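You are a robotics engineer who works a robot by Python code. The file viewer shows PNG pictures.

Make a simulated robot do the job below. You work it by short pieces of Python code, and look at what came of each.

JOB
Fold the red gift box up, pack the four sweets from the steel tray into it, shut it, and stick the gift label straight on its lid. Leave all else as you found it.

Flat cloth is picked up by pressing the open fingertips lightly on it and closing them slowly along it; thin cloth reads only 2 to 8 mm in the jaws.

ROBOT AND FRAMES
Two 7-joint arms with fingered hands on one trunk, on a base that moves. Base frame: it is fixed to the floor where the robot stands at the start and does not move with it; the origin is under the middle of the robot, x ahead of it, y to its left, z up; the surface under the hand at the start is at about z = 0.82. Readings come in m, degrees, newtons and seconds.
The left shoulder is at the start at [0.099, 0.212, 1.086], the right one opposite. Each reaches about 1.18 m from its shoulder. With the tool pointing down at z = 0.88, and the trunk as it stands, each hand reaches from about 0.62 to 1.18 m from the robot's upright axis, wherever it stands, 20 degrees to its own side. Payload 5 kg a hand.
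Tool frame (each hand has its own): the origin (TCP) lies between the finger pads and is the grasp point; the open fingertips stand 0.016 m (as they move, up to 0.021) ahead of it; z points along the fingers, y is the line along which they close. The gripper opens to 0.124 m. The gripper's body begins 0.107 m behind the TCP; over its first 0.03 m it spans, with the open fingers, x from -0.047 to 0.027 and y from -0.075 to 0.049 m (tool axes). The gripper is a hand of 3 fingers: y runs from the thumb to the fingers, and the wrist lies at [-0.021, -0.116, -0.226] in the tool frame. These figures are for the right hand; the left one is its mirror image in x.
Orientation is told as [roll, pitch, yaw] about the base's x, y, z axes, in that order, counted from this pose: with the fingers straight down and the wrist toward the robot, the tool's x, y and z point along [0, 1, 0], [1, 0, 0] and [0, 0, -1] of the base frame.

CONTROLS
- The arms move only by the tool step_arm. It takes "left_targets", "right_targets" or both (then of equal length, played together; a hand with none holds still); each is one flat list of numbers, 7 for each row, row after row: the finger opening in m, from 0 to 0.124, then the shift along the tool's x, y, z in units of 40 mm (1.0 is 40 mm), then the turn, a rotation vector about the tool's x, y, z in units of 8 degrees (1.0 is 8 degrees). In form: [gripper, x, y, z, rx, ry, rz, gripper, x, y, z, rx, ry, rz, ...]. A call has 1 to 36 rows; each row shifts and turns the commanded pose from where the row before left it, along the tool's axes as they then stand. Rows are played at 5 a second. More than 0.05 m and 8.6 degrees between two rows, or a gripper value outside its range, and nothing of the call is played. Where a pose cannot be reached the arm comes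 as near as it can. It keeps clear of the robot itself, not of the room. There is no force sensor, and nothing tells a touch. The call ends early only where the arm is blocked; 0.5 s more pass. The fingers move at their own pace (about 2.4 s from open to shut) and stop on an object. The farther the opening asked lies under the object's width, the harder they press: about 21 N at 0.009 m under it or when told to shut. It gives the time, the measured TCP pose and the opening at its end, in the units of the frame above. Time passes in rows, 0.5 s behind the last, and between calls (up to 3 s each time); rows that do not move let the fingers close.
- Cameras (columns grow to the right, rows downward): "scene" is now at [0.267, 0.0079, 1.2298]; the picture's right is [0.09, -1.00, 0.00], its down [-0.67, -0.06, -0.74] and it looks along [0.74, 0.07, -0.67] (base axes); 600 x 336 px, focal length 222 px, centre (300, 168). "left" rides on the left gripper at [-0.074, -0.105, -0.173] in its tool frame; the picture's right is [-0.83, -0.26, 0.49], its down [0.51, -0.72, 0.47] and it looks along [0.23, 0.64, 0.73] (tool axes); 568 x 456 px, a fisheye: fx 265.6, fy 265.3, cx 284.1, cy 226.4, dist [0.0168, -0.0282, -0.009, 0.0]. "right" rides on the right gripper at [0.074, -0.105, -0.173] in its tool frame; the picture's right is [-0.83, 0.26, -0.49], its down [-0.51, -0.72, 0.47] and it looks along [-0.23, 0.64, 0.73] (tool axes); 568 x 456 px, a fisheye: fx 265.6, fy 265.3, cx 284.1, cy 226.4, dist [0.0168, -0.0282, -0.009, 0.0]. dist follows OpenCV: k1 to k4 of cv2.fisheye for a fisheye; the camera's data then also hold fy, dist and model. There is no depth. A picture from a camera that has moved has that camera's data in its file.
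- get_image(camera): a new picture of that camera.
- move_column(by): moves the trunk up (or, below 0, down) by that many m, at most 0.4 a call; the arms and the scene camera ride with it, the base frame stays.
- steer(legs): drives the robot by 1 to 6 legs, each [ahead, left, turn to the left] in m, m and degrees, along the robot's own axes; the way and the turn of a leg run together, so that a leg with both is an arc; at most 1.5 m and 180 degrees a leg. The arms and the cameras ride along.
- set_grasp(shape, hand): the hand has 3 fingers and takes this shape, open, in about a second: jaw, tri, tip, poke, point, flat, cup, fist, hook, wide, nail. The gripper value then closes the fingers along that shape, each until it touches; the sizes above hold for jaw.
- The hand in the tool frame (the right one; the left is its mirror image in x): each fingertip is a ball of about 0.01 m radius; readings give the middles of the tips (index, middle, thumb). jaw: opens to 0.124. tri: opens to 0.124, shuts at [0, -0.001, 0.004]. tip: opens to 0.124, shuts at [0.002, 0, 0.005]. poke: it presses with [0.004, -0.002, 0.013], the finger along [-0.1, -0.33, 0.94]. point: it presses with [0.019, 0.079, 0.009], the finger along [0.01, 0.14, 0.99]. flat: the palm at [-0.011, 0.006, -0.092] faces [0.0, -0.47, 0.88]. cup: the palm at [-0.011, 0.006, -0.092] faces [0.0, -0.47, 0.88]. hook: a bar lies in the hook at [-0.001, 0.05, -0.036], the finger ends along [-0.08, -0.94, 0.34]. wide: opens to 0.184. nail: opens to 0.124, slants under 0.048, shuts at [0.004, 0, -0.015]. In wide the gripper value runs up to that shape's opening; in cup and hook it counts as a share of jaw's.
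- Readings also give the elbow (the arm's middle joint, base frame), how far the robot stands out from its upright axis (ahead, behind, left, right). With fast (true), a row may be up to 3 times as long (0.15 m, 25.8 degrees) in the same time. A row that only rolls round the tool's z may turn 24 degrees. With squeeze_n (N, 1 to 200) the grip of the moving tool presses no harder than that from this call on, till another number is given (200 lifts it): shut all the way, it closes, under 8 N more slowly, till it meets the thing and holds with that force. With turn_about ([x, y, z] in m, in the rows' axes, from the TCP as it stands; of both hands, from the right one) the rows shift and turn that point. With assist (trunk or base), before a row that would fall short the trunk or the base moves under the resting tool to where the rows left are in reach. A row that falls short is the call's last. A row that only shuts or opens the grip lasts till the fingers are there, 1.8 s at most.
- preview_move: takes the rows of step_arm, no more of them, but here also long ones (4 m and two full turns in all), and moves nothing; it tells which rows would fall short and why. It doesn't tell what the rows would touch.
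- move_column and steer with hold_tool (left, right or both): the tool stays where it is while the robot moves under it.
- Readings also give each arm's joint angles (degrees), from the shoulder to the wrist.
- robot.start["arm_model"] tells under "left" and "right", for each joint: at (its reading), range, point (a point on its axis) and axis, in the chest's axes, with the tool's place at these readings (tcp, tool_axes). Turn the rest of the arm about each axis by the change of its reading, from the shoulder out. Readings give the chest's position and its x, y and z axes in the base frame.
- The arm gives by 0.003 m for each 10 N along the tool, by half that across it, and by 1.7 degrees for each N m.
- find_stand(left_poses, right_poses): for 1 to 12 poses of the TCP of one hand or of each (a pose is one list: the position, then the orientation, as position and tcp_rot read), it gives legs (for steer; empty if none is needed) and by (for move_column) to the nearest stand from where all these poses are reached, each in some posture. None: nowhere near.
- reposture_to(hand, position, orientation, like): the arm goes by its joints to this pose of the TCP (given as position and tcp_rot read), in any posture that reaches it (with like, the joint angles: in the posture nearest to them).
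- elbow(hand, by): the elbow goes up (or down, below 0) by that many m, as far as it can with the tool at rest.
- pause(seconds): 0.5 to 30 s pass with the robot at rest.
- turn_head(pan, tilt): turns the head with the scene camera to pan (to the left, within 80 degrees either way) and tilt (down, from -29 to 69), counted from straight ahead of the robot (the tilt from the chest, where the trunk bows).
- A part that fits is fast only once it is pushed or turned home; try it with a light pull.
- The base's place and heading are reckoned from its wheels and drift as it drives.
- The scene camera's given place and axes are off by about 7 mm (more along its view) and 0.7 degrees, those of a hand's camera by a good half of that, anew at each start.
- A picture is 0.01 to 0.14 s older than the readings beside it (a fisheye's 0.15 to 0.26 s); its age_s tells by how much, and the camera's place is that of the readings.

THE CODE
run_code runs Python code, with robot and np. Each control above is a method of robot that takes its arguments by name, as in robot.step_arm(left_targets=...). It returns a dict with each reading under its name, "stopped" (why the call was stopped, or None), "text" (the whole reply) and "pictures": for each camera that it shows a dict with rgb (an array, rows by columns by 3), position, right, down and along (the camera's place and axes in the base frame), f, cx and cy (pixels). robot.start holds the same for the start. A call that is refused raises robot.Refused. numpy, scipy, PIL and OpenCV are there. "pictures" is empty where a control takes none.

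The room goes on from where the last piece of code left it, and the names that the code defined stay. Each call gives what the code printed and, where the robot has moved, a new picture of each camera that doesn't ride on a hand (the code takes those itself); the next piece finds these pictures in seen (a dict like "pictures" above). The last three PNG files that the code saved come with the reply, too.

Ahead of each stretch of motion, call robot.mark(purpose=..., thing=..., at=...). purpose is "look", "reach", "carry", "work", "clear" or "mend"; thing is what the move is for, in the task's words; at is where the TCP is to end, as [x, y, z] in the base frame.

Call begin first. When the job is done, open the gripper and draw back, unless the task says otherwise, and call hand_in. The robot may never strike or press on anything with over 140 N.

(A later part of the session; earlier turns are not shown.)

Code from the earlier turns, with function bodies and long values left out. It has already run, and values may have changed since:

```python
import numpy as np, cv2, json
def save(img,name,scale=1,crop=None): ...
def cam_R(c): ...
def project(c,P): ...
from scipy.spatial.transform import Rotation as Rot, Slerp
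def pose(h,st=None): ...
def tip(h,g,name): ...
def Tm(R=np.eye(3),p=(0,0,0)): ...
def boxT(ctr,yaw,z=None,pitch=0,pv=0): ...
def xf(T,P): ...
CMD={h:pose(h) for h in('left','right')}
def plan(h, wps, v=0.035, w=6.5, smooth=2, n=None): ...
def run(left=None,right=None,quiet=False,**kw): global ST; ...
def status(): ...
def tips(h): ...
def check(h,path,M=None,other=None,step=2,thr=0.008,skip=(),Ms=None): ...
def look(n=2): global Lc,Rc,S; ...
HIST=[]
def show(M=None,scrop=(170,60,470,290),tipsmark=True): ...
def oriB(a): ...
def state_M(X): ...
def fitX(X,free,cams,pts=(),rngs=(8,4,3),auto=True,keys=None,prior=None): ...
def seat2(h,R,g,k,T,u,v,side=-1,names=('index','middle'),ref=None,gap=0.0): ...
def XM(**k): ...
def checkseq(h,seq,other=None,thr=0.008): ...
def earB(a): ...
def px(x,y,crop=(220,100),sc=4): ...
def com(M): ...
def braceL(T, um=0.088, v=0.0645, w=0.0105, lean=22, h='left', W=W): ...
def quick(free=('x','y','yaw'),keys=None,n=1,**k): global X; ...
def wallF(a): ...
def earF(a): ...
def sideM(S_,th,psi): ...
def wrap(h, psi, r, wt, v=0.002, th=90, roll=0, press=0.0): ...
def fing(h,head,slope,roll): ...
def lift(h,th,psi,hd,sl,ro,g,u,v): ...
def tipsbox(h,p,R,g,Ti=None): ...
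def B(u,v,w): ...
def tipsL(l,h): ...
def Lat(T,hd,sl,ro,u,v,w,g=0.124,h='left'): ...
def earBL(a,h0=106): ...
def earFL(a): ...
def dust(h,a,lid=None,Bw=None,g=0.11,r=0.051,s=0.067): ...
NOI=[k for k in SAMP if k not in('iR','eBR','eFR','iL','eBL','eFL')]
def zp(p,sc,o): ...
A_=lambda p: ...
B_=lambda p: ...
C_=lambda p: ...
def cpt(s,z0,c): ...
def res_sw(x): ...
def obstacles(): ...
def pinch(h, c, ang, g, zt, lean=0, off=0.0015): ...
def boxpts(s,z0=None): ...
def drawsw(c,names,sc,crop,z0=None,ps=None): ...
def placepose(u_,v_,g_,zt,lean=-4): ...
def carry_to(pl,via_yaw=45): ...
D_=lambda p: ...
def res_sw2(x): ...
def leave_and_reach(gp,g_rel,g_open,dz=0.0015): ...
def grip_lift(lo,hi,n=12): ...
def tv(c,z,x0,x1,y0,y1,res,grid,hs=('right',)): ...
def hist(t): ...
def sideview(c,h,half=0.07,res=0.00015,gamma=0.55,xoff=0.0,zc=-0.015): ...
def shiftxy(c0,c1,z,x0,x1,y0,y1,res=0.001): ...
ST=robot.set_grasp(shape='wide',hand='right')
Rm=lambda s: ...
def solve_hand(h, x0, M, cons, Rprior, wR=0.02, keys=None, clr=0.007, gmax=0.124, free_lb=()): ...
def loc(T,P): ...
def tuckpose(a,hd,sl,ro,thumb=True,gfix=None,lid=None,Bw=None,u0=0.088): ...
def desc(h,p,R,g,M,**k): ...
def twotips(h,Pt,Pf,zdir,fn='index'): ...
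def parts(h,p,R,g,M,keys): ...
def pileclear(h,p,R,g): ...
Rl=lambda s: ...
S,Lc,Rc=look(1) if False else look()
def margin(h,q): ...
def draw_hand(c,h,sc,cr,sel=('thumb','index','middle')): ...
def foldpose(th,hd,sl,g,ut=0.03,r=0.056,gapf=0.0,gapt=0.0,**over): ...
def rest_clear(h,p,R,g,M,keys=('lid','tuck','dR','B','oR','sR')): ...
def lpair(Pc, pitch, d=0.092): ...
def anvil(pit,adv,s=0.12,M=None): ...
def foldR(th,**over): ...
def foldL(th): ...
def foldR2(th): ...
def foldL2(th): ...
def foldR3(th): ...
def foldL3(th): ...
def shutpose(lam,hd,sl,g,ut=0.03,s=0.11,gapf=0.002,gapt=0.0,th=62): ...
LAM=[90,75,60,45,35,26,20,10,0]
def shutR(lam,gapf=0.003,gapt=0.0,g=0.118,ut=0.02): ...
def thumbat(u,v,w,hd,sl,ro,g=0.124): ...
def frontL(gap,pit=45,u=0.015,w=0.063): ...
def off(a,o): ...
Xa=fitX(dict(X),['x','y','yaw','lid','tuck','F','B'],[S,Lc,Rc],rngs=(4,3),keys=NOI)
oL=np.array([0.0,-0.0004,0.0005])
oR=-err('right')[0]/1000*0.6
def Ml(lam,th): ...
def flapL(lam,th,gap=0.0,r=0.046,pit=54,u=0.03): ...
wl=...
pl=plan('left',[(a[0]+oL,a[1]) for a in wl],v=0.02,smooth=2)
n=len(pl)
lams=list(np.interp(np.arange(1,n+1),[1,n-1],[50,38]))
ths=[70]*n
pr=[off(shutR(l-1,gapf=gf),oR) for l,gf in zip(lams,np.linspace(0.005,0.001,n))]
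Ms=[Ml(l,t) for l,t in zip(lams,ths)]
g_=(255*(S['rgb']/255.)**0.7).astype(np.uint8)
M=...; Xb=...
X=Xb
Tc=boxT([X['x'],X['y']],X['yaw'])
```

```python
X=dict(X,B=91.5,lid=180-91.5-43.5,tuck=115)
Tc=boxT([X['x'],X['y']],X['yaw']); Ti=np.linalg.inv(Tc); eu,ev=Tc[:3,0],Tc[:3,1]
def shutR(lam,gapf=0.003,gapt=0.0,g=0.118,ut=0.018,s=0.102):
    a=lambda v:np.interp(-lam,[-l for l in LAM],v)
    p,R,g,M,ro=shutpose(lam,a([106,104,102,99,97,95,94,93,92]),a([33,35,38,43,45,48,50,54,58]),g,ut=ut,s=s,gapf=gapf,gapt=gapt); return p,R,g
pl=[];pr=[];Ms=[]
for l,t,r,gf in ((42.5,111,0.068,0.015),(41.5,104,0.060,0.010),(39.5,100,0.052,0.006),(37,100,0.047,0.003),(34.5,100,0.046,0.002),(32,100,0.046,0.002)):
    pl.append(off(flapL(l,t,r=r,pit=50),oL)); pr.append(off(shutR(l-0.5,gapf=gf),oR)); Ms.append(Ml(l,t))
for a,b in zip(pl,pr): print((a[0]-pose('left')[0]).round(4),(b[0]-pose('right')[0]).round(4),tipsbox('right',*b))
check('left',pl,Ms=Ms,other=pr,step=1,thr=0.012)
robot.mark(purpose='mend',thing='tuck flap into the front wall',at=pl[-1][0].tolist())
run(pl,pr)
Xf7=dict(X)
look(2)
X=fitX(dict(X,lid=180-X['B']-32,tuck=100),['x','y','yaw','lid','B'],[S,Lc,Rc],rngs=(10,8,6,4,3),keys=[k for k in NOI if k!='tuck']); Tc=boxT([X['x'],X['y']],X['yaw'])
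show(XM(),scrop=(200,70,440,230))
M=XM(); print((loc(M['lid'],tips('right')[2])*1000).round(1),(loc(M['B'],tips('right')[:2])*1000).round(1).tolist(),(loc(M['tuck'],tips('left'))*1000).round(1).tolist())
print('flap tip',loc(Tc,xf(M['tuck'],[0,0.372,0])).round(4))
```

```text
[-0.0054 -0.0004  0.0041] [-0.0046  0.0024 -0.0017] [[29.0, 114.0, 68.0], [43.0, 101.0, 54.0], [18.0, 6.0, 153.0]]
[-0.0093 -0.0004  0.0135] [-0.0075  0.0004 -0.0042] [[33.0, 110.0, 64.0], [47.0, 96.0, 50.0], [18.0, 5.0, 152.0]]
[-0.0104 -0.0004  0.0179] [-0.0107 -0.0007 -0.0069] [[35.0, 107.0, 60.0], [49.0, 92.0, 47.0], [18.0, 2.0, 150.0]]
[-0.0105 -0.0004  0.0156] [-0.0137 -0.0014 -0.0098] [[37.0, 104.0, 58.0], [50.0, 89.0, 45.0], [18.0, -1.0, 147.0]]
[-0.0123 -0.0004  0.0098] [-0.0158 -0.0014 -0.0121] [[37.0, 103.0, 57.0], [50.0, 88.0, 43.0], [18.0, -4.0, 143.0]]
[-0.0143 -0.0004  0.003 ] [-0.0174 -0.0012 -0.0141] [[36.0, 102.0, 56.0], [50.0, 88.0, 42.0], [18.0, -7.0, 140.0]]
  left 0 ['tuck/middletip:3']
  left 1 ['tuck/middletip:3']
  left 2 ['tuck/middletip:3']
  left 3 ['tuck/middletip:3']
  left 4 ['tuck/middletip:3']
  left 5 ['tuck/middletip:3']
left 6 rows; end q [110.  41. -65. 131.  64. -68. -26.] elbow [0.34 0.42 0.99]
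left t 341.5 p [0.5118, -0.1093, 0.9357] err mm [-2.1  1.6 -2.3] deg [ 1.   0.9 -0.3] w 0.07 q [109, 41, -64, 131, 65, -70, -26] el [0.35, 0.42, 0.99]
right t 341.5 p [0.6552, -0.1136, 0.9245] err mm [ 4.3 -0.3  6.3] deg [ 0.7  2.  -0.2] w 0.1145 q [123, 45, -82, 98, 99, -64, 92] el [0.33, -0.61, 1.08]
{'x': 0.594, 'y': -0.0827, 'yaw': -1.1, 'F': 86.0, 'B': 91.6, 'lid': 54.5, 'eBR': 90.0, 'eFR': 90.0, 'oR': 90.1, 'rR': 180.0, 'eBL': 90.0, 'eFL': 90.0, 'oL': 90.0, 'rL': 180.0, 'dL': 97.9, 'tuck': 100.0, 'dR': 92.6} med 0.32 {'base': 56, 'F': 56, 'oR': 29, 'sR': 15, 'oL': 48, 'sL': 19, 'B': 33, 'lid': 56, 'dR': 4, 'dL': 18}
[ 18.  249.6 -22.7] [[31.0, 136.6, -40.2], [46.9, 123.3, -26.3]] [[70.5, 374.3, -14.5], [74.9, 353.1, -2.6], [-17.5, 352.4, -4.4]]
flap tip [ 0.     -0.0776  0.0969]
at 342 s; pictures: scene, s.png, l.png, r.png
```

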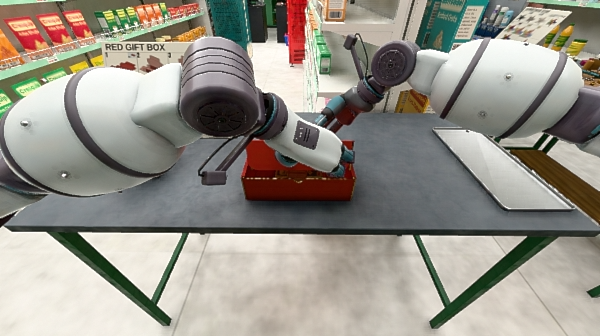

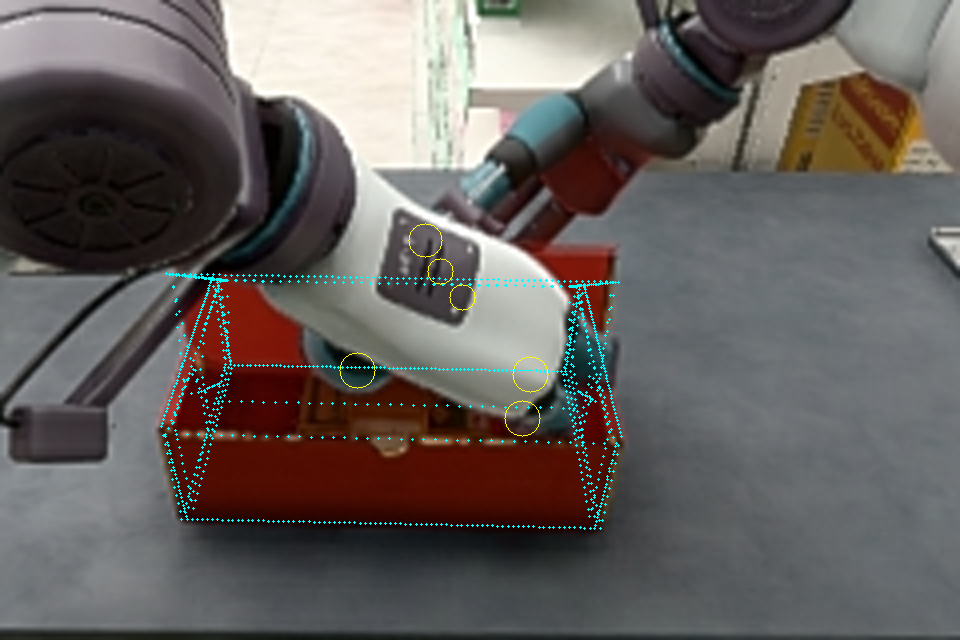

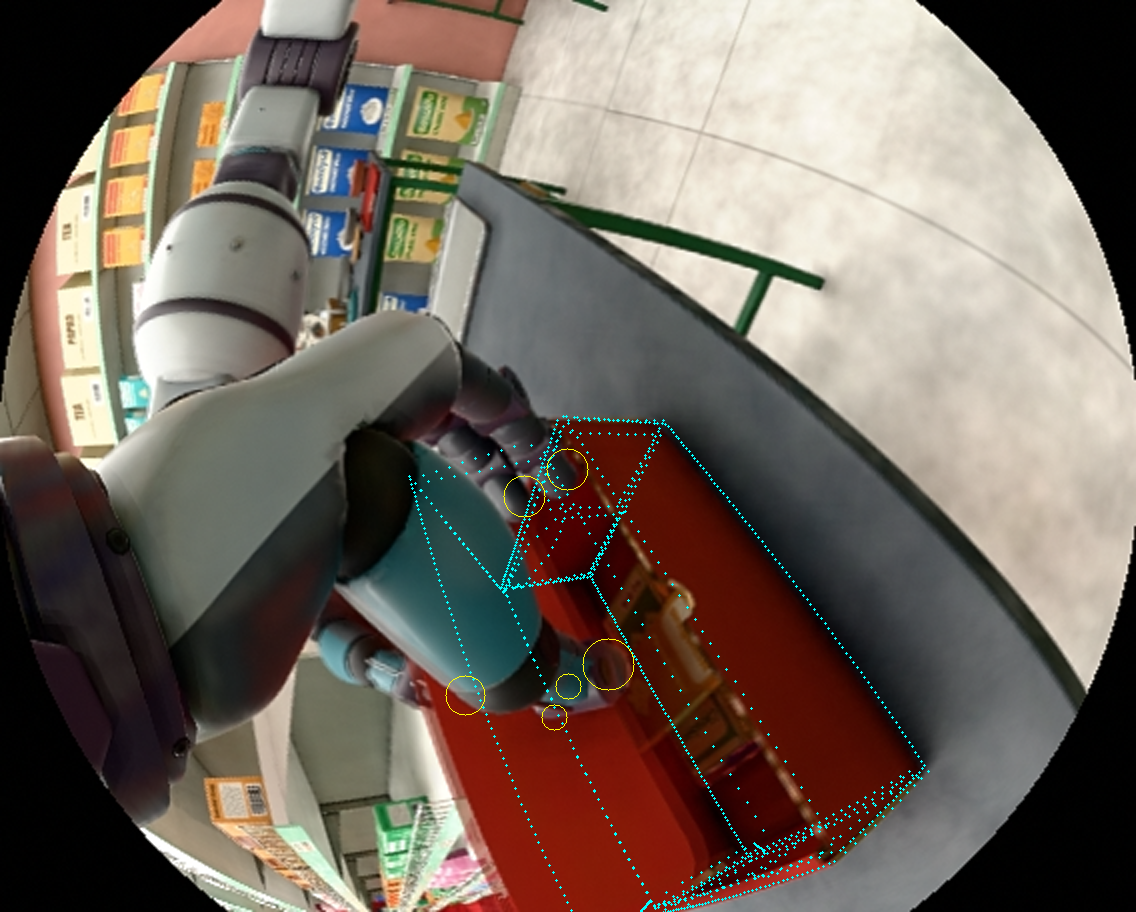

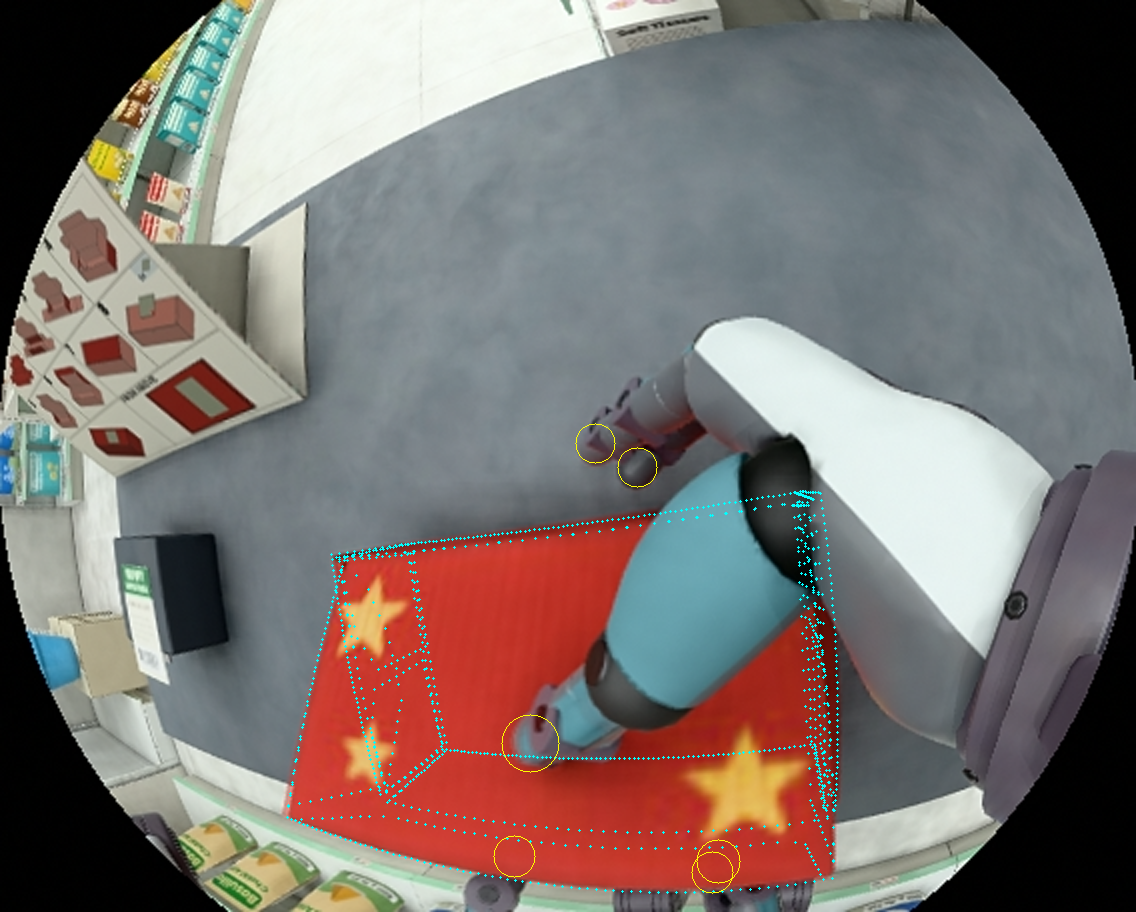

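```python
look(2)
Xb=fitX(dict(X,lid=180-X['B']-41,tuck=112),['x','y','yaw','lid','B'],[S,Lc,Rc],rngs=(8,6,4,3),keys=[k for k in NOI if k!='tuck']); M=state_M(Xb)
print((loc(M['lid'],tips('right')[2])*1000).round(1),(loc(M['B'],tips('right')[:2])*1000).round(1).tolist(),(loc(M['tuck'],tips('left'))*1000).round(1).tolist())
gam=lambda c,g=0.6:(255*(c['rgb']/255.)**g).astype(np.uint8)
save(gam(Lc),'a.png',4,(200,190,480,456))
save(gam(S,0.7),'b.png',8,(230,115,375,210))
save(gam(Rc,0.8),'c.png',4,(130,230,440,456))
status()
```

```text
{'x': 0.5964, 'y': -0.0828, 'yaw': 0.0, 'F': 86.0, 'B': 93.2, 'lid': 53.0, 'eBR': 90.0, 'eFR': 90.0, 'oR': 90.1, 'rR': 180.0, 'eBL': 90.0, 'eFL': 90.0, 'oL': 90.0, 'rL': 180.0, 'dL': 97.9, 'tuck': 112.0, 'dR': 92.6} med 0.21 {'base': 69, 'F': 69, 'oR': 29, 'sR': 14, 'dR': 4, 'oL': 52, 'sL': 21, 'lid': 67, 'B': 29, 'dL': 18}
[ 18.1 250.1 -22.7] [[33.2, 135.6, -38.8], [48.8, 122.7, -24.2]] [[68.6, 369.6, -30.7], [73.4, 351.3, -14.7], [-19.0, 349.9, -14.5]]
left t 341.5 p [0.5118, -0.1093, 0.9357] err mm [-2.1  1.6 -2.3] deg [ 1.   0.9 -0.3] w 0.07 q [109, 41, -64, 131, 65, -70, -26] el [0.35, 0.42, 0.99]
right t 341.5 p [0.6552, -0.1136, 0.9245] err mm [ 4.3 -0.3  6.3] deg [ 0.7  2.  -0.2] w 0.1145 q [123, 45, -82, 98, 99, -64, 92] el [0.33, -0.61, 1.08]
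at 342 s; pictures: a.png, b.png, c.png
```

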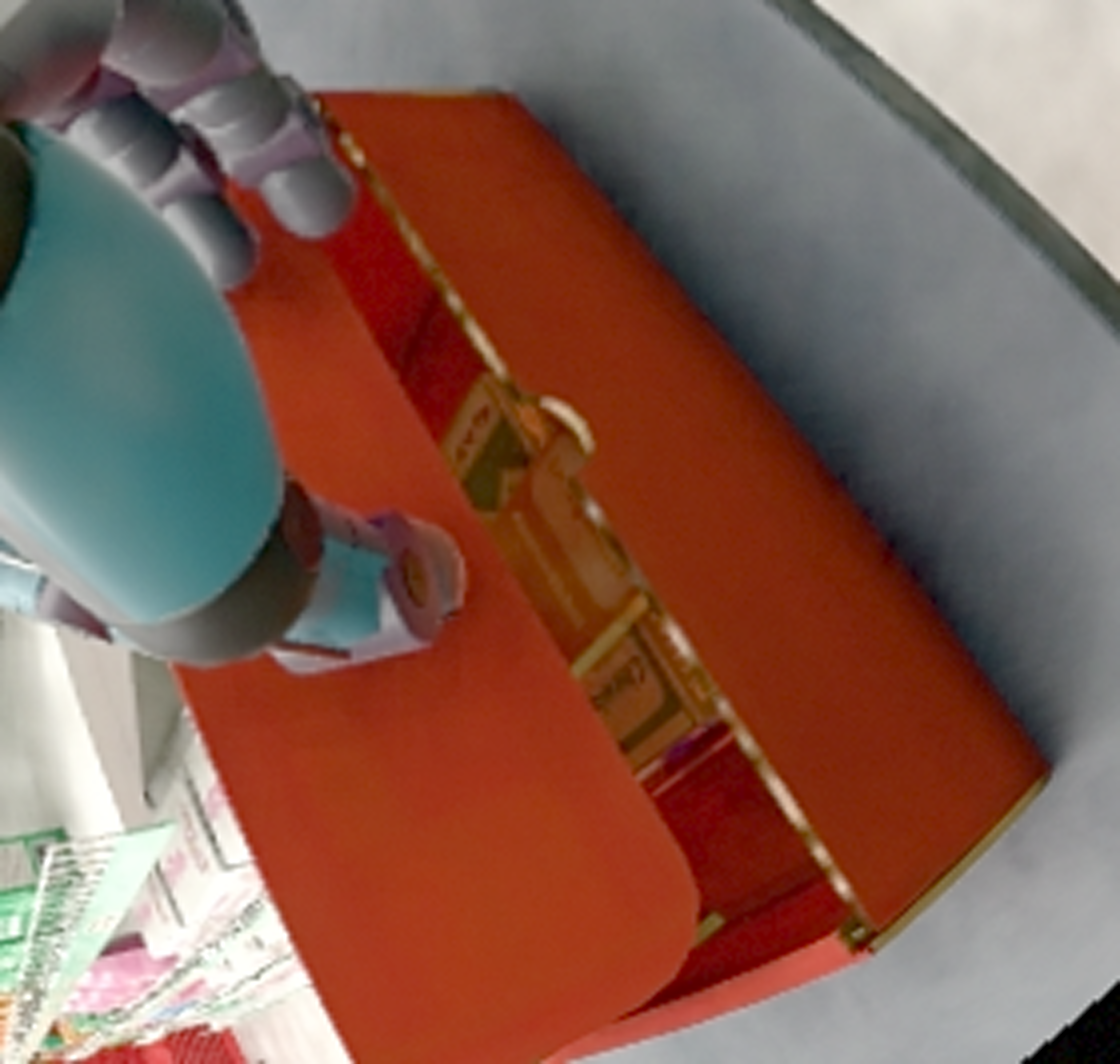

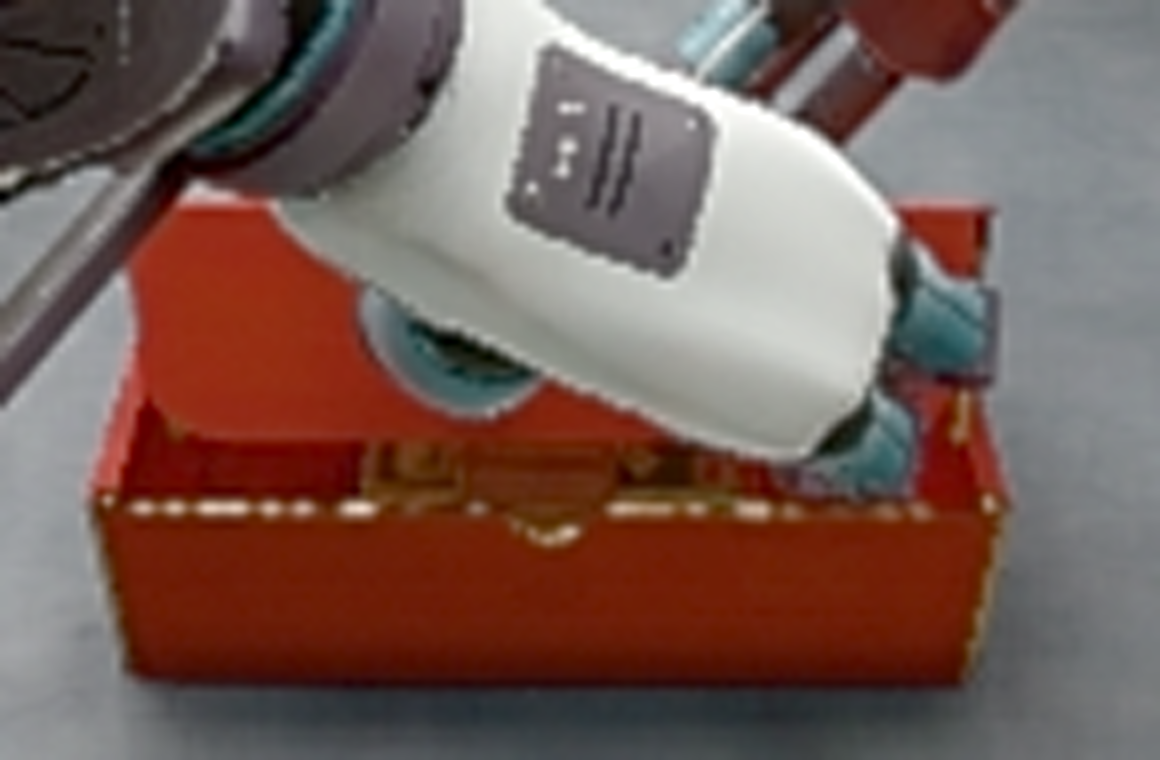

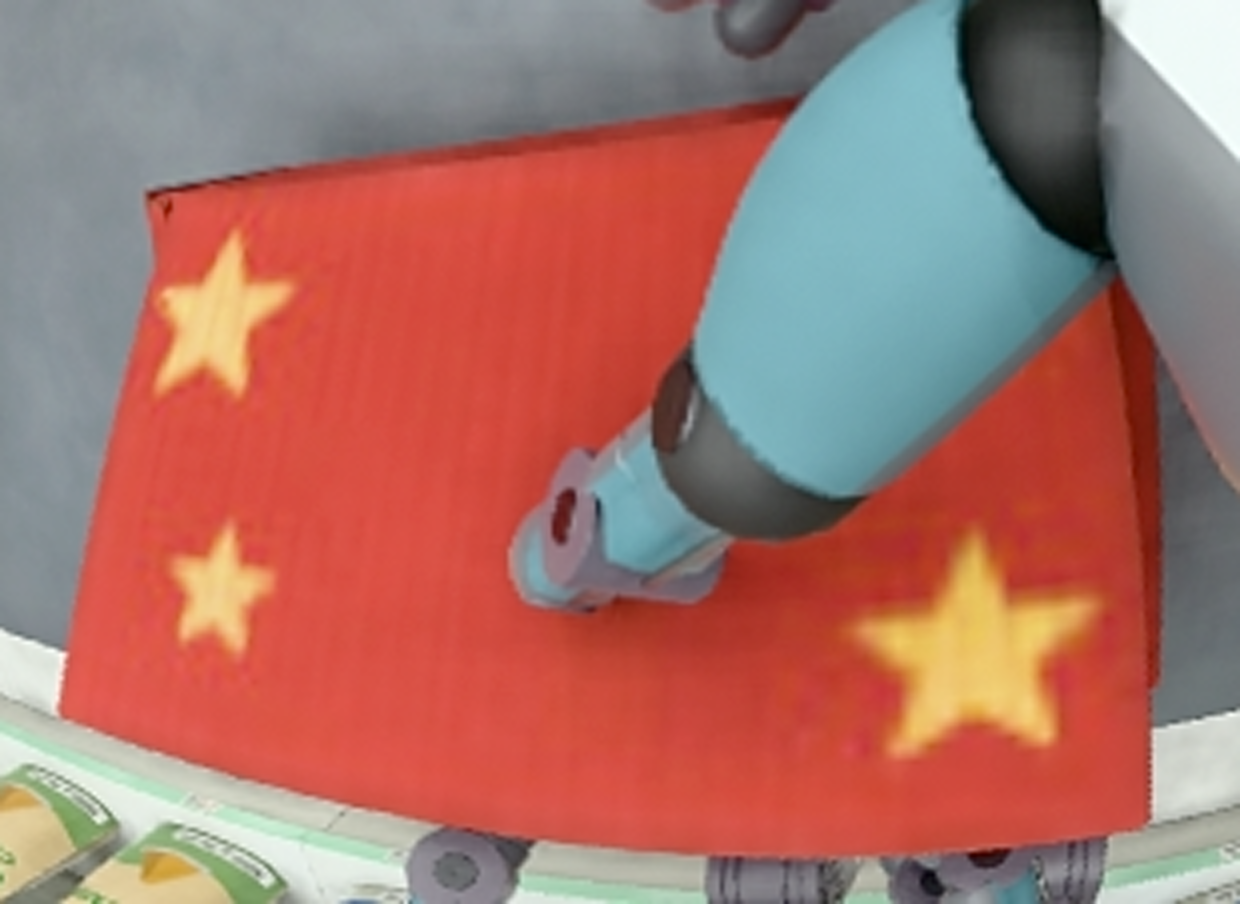

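```python
r_=robot.get_image(camera='scene'); print([k for k in r_ if k!='pictures']); print(r_['text'][:900])
```

```text
['stopped', 'text', 'taken']
taken
at 342 s; pictures: none, as the robot has not moved
```

```python
def camT(c):
    c=c.get('raw',c); R=cam_R(c).T; U,_,Vt=np.linalg.svd(R); return Tm(U@Vt,c['position'])
H0=hist(333.9); C2T={}
for h,c in(('left',H0[1]),('right',H0[2])):
    p,R=pose(h,c['st']); C2T[h]=np.linalg.inv(camT(c))@Tm(R,p)
def nowpose(h):
    T=camT(Lc if h=='left' else Rc)@C2T[h]; return T[:3,3],T[:3,:3]
def nowtips(h):
    p,R=nowpose(h); return np.array(ST[h+'_fingertips'])@R.T+p
for h in('left','right'):
    p,R=nowpose(h); print(h,'err now',((p-CMD[h][0])*1000).round(1),np.degrees(Rot.from_matrix(R@CMD[h][1].T).as_rotvec()).round(1))
X=fitX(dict(Xb,tuck=110),['x','y','yaw','lid','B','tuck'],[S,Lc,Rc],rngs=(6,4,3),keys=NOI); M=XM(); Tc=boxT([X['x'],X['y']],X['yaw'])
print((loc(M['lid'],nowtips('right')[2])*1000).round(1),(loc(M['B'],nowtips('right')[:2])*1000).round(1).tolist(),(loc(M['tuck'],nowtips('left'))*1000).round(1).tolist())
print('flap tip',loc(Tc,xf(M['tuck'],[0,0.372,0])).round(4))
show(XM(),scrop=(200,70,440,230),tipsmark=False)
```

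```text
left err now [-2.1  1.8 -0.2] [0.2 0.3 0.1]
right err now [1.7 1.4 2. ] [ 0.   0.7 -0. ]
{'x': 0.5964, 'y': -0.0829, 'yaw': -0.1, 'F': 86.0, 'B': 93.0, 'lid': 53.5, 'eBR': 90.0, 'eFR': 90.0, 'oR': 90.1, 'rR': 180.0, 'eBL': 90.0, 'eFL': 90.0, 'oL': 90.0, 'rL': 180.0, 'dL': 97.9, 'tuck': 84.8, 'dR': 92.6} med 0.2 {'base': 68, 'F': 70, 'tuck': 46, 'oR': 29, 'sR': 14, 'oL': 48, 'sL': 18, 'lid': 67, 'B': 29, 'dR': 3, 'dL': 18}
[ 15.8 250.2 -16.2] [[31.6, 132.8, -36.8], [47.4, 119.7, -22.6]] [[68.8, 373.4, 1.5], [73.2, 349.8, 7.2], [-19.2, 350.0, 6.9]]
flap tip [ 0.     -0.0951  0.1052]
at 342 s; pictures: s.png, l.png, r.png
```

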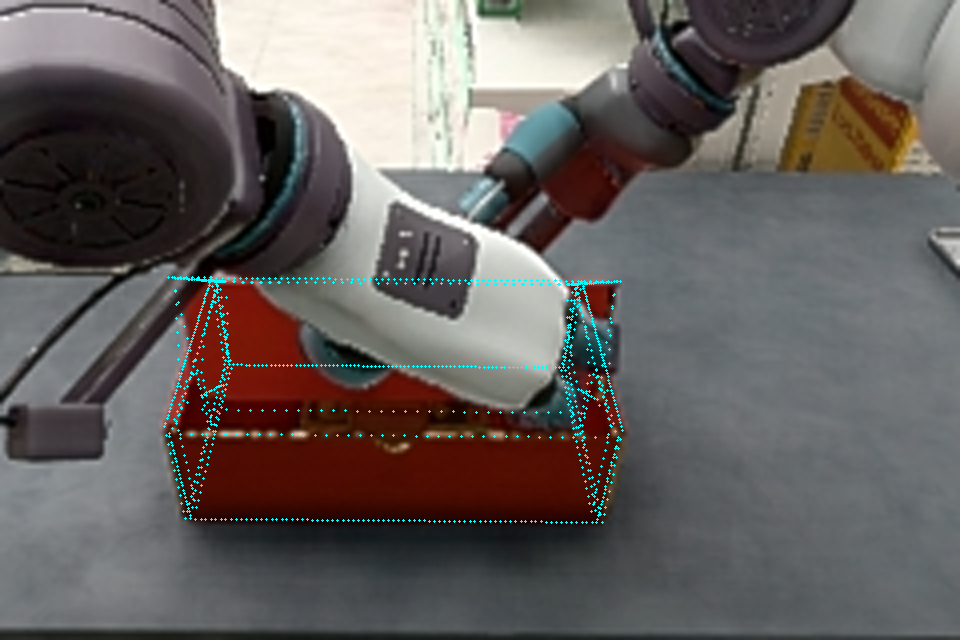

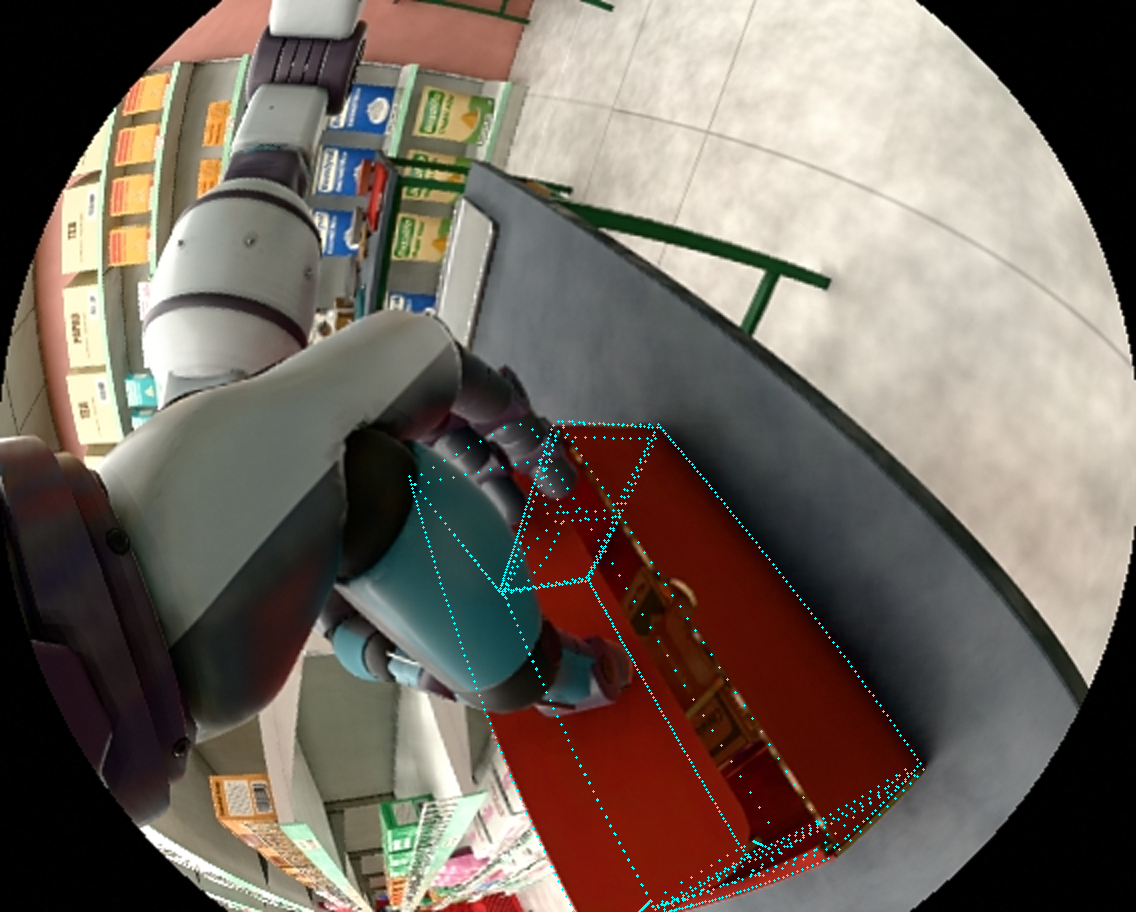

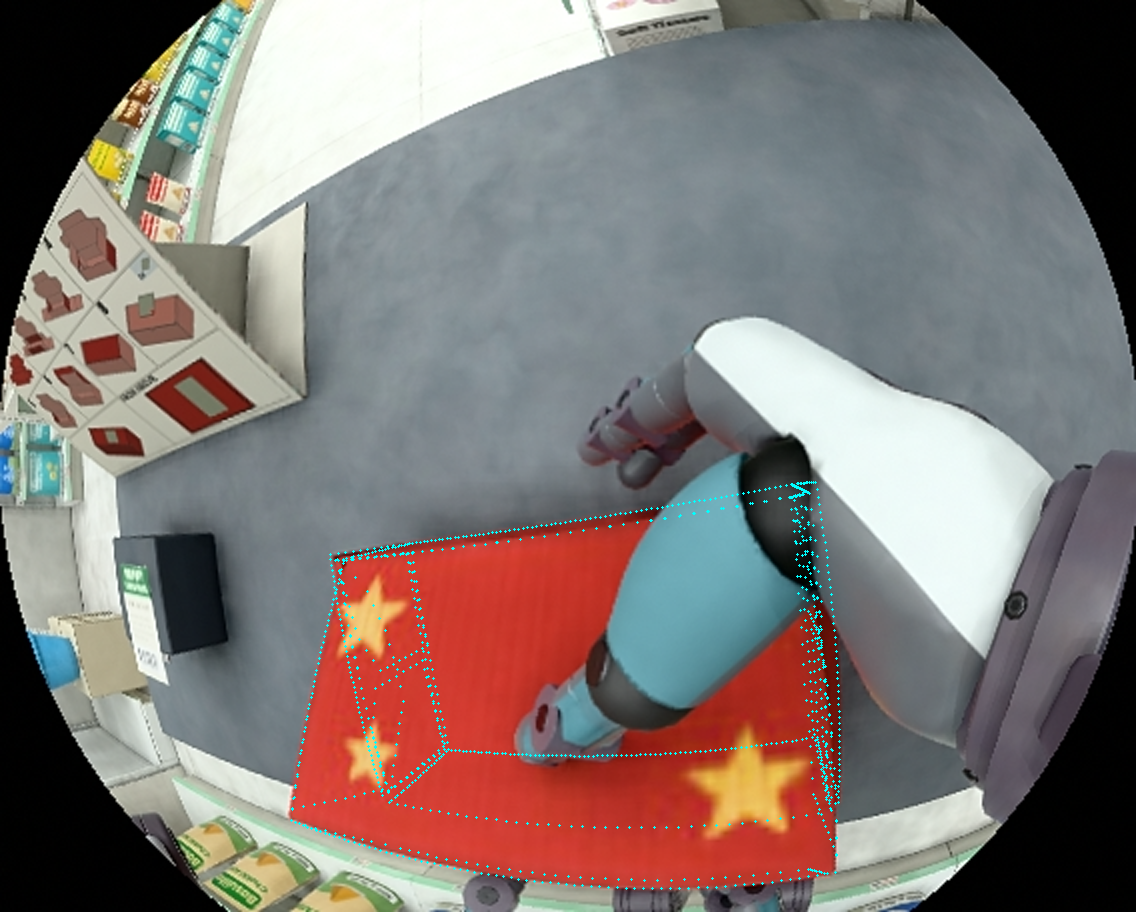

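```python
X=dict(X,tuck=110); Tc=boxT([X['x'],X['y']],X['yaw']); Ti=np.linalg.inv(Tc); eu,ev=Tc[:3,0],Tc[:3,1]
M=XM(); print((loc(M['tuck'],nowtips('left'))*1000).round(1).tolist())
p,R=CMD['right']; print('cmd thumb',(loc(M['lid'],p+R@tip('right',.118,'thumb'))*1000).round(1))
oL=np.array([0.001,-0.0015,0.0]); oR=np.array([-0.001,-0.001,-0.001])
pl=[];pr=[];Ms=[]
for l,t,r,gf in ((31,108,0.047,0.009),(28,107,0.047,0.007),(25,106.5,0.047,0.006),(22,105,0.046,0.006),(20,104,0.043,0.006)):
    pl.append(off(flapL(l,t,r=r,pit=50,u=0.027),oL)); pr.append(off(shutR(l,gapf=gf,s=0.099,ut=0.016),oR)); Ms.append(Ml(l,t))
for a,b,M in zip(pl,pr,Ms): print((a[0]-CMD['left'][0]).round(4),(b[0]-CMD['right'][0]).round(4),tipsbox('right',*b),loc(Tc,xf(M['tuck'],[0,0.372,0])).round(4))
check('left',pl,Ms=Ms,other=pr,step=1,thr=0.012)
robot.mark(purpose='work',thing='tuck flap into the front wall',at=pl[-1][0].tolist())
run(pl,pr)
Xf8=dict(X)
look(1)
X=fitX(dict(X,lid=180-X['B']-20,tuck=104),['x','y','yaw','lid','B'],[S,Lc,Rc],rngs=(10,8,6,4,3),keys=[k for k in NOI if k!='tuck']); Tc=boxT([X['x'],X['y']],X['yaw'])
show(XM(),scrop=(200,70,440,230))
M=XM(); print((loc(M['lid'],tips('right')[2])*1000).round(1),(loc(M['B'],tips('right')[:2])*1000).round(1).tolist(),(loc(M['tuck'],tips('left'))*1000).round(1).tolist())
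```

```text
[[68.8, 367.3, -28.6], [73.2, 348.4, -13.4], [-19.2, 348.5, -13.7]]
cmd thumb [ 16.4 248.  -13.5]
[-0.0047  0.0008 -0.008 ] [-0.0054  0.0018 -0.0008] [[30.0, 107.0, 58.0], [45.0, 94.0, 44.0], [17.0, -6.0, 137.0]] [ 0.     -0.071   0.0861]
[-0.007   0.0008 -0.0156] [-0.008   0.0012 -0.0041] [[31.0, 105.0, 55.0], [46.0, 92.0, 41.0], [17.0, -10.0, 132.0]] [ 0.     -0.0725  0.0788]
[-0.0086  0.0008 -0.0236] [-0.0101  0.0011 -0.0071] [[31.0, 104.0, 53.0], [47.0, 91.0, 39.0], [17.0, -12.0, 128.0]] [ 0.     -0.0731  0.0712]
[-0.0104  0.0008 -0.0303] [-0.0116  0.0016 -0.01  ] [[30.0, 103.0, 52.0], [46.0, 92.0, 38.0], [17.0, -15.0, 124.0]] [ 0.     -0.0744  0.0638]
[-0.0112  0.0008 -0.0326] [-0.0125  0.0019 -0.012 ] [[30.0, 103.0, 51.0], [46.0, 92.0, 37.0], [17.0, -17.0, 120.0]] [-0.     -0.0751  0.0588]
  left 0 ['tuck/middletip:2']
  left 1 ['F/indextip:9', 'tuck/middletip:2']
  left 2 ['F/indextip:7', 'tuck/middletip:2']
  left 3 ['F/thumbtip:2', 'tuck/middletip:2']
  left 4 ['F/thumbtip:-0', 'tuck/middletip:2']
left 5 rows; end q [106.  42. -66. 133.  60. -66. -25.] elbow [0.33 0.42 0.97]
left t 343.3 p [0.5024, -0.1094, 0.9065] err mm [-0.3  0.8  1.1] deg [-0.   0.3  0.5] w 0.0699 q [105, 42, -65, 133, 60, -68, -25] el [0.33, 0.42, 0.97]
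right t 343.3 p [0.6403, -0.1125, 0.9092] err mm [ 1.9 -1.1  3. ] deg [0.3 0.4 0. ] w 0.1113 q [123, 47, -84, 104, 92, -60, 90] el [0.33, -0.62, 1.08]
{'x': 0.5963, 'y': -0.0832, 'yaw': 0.4, 'F': 86.0, 'B': 91.8, 'lid': 67.0, 'eBR': 90.0, 'eFR': 90.0, 'oR': 90.1, 'rR': 180.0, 'eBL': 90.0, 'eFL': 90.0, 'oL': 90.0, 'rL': 180.0, 'dL': 97.9, 'tuck': 104.0, 'dR': 92.6} med 0.24 {'base': 26, 'F': 37, 'B': 34, 'lid': 112, 'oR': 28, 'sR': 13, 'dR': 18, 'oL': 19, 'sL': 4, 'dL': 17}
[ 17.  248.2 -11.6] [[29.8, 130.0, -28.0], [47.3, 115.8, -17.1]] [[68.0, 365.7, -31.8], [71.9, 348.1, -13.9], [-20.0, 348.8, -14.5]]
at 344 s; pictures: scene, s.png, l.png, r.png
```

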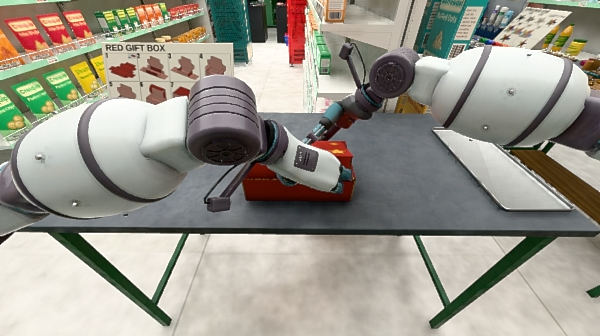

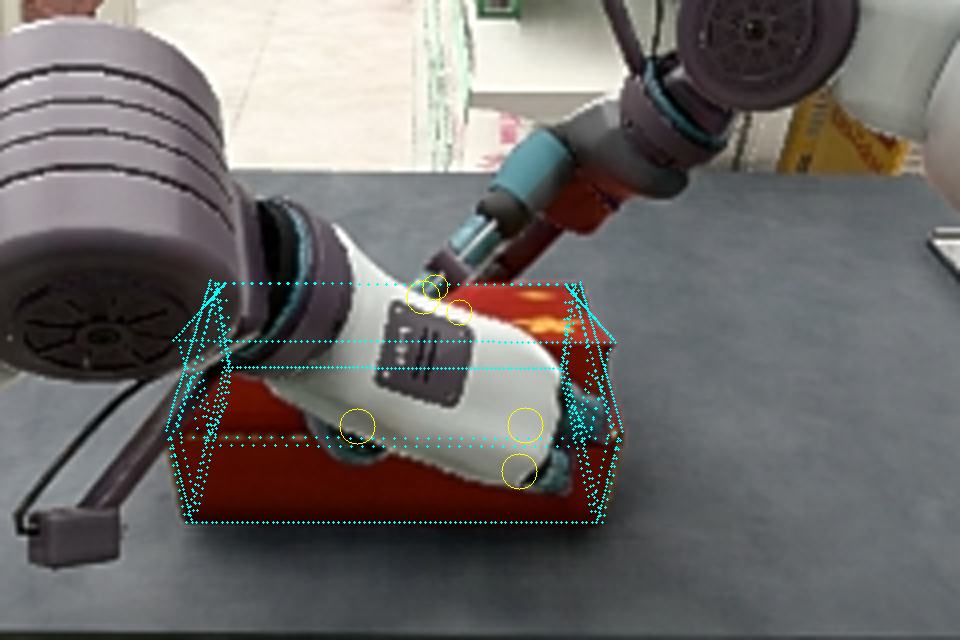

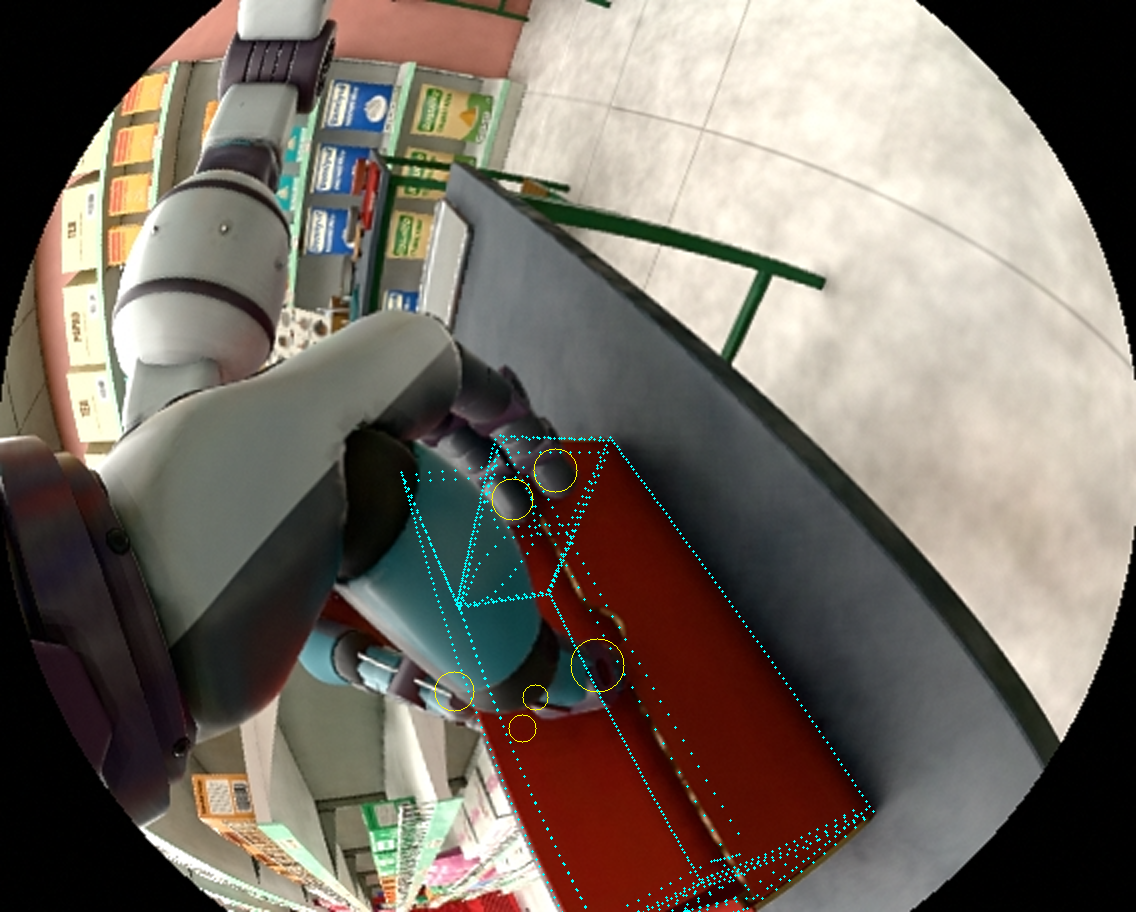

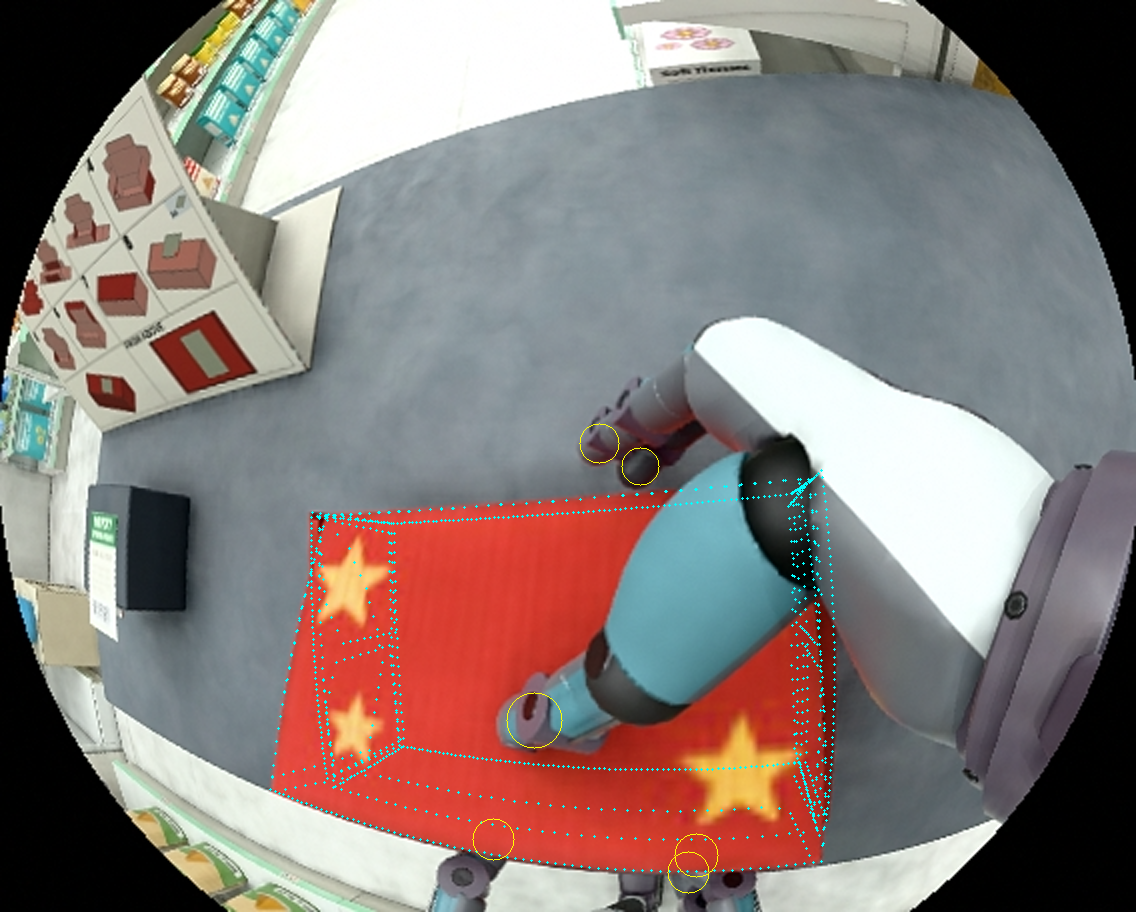

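```python
Pl=np.array([0.60,0.36,0.91]); cand=[]
for H in HIST:
    for c in H:
        uv=project(c,Pl); d=np.linalg.norm(c['position']-Pl); hh,ww=c['rgb'].shape[:2]
        if 25<uv[0]<ww-25 and 25<uv[1]<hh-25:
            r=int(0.06*c['f']/d); a=c['rgb'][max(0,int(uv[1])-r):int(uv[1])+r,max(0,int(uv[0])-r):int(uv[0])+r].astype(int)
            green=((a[...,1]-a[...,0]>50)&(a[...,1]-a[...,2]>20)).sum()
            if green>10: cand.append((green,c['st']['time'],c['cam'],round(d,2),c['position'].round(2).tolist(),uv.round(0).tolist(),c))
cand.sort(key=lambda a:-a[0])
for a in cand[:40]: print(a[:6])
tiles=[]
for a in cand[:12]:
    c=a[6]; uv=np.array(a[5]); r=int(0.11*c['f']/a[3]); pad=cv2.copyMakeBorder(c['rgb'],200,200,200,200,cv2.BORDER_CONSTANT)
    t=cv2.resize(pad[int(uv[1])+200-r:int(uv[1])+200+r,int(uv[0])+200-r:int(uv[0])+200+r],(380,380),interpolation=cv2.INTER_CUBIC).copy(); cv2.putText(t,'%s %s'%(a[1],a[2]),(5,20),0,0.7,(255,255,0),2); tiles.append(t)
save(np.vstack([np.hstack(tiles[i:i+4]) for i in(0,4,8)]),'a.png')
```

```text
(np.int64(25), 343.3, 'right', np.float64(0.57), [0.64, -0.17, 1.12], [44.0, 296.0])
(np.int64(20), 322.0, 'right', np.float64(0.69), [0.86, -0.23, 1.16], [153.0, 311.0])
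(np.int64(15), 333.9, 'right', np.float64(0.66), [0.85, -0.23, 1.09], [157.0, 381.0])
(np.int64(14), 324.5, 'right', np.float64(0.66), [0.78, -0.2, 1.2], [117.0, 301.0])
(np.int64(13), 328.7, 'right', np.float64(0.58), [0.71, -0.13, 1.2], [37.0, 322.0])
(np.int64(11), 166.9, 'right', np.float64(0.6), [0.41, -0.21, 0.97], [391.0, 122.0])
(np.int64(11), 326.6, 'right', np.float64(0.6), [0.73, -0.14, 1.21], [57.0, 310.0])
Traceback (most recent call last):
  File "code167", line 16, in <module>
    save(np.vstack([np.hstack(tiles[i:i+4]) for i in(0,4,8)]),'a.png')
                    ~~~~~~~~~^^^^^^^^^^^^^^
ValueError: need at least one array to concatenate
at 344 s; pictures: none, as the robot has not moved
```

```python
cand=[]; seen_t=set()
for H in HIST:
    for c in H:
        uv=project(c,Pl); d=np.linalg.norm(c['position']-Pl); hh,ww=c['rgb'].shape[:2]
        key=(c['cam'],tuple(c['position'].round(2)))
        if 15<uv[0]<ww-15 and 15<uv[1]<hh-15 and key not in seen_t:
            r=max(3,int(0.07*c['f']/d)); a=c['rgb'][max(0,int(uv[1])-r):int(uv[1])+r,max(0,int(uv[0])-r):int(uv[0])+r].astype(int)
            green=((a[...,1]-a[...,0]>28)&(a[...,1]-a[...,2]>8)).mean(); dark=(a.max(-1)<65).mean()
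            if green>0.01 and dark>0.04: seen_t.add(key); cand.append((round(green,3),c['st']['time'],c['cam'],round(d,2),c['position'].round(2).tolist(),uv.round(0).tolist(),c))
cand.sort(key=lambda a:a[3]/a[6]['f'])
print(len(cand))
tiles=[]
for a in cand[:40]:
    c=a[6]; uv=np.array(a[5]); r=int(0.12*c['f']/a[3]); pad=cv2.copyMakeBorder(c['rgb'],200,200,200,200,cv2.BORDER_CONSTANT)
    t=cv2.resize(pad[int(uv[1])+200-r:int(uv[1])+200+r,int(uv[0])+200-r:int(uv[0])+200+r],(300,300),interpolation=cv2.INTER_CUBIC).copy(); cv2.putText(t,'%s %s'%(a[1],a[2]),(5,20),0,0.7,(255,255,0),2); tiles.append(t)
while len(tiles)%20: tiles.append(np.zeros((300,300,3),np.uint8))
for j,nm in zip(range(0,len(tiles),20),('a.png','b.png')):
    save(np.vstack([np.hstack(tiles[j+i:j+i+5]) for i in(0,5,10,15)]),nm)
```

```text
46
at 344 s; pictures: a.png, b.png
```

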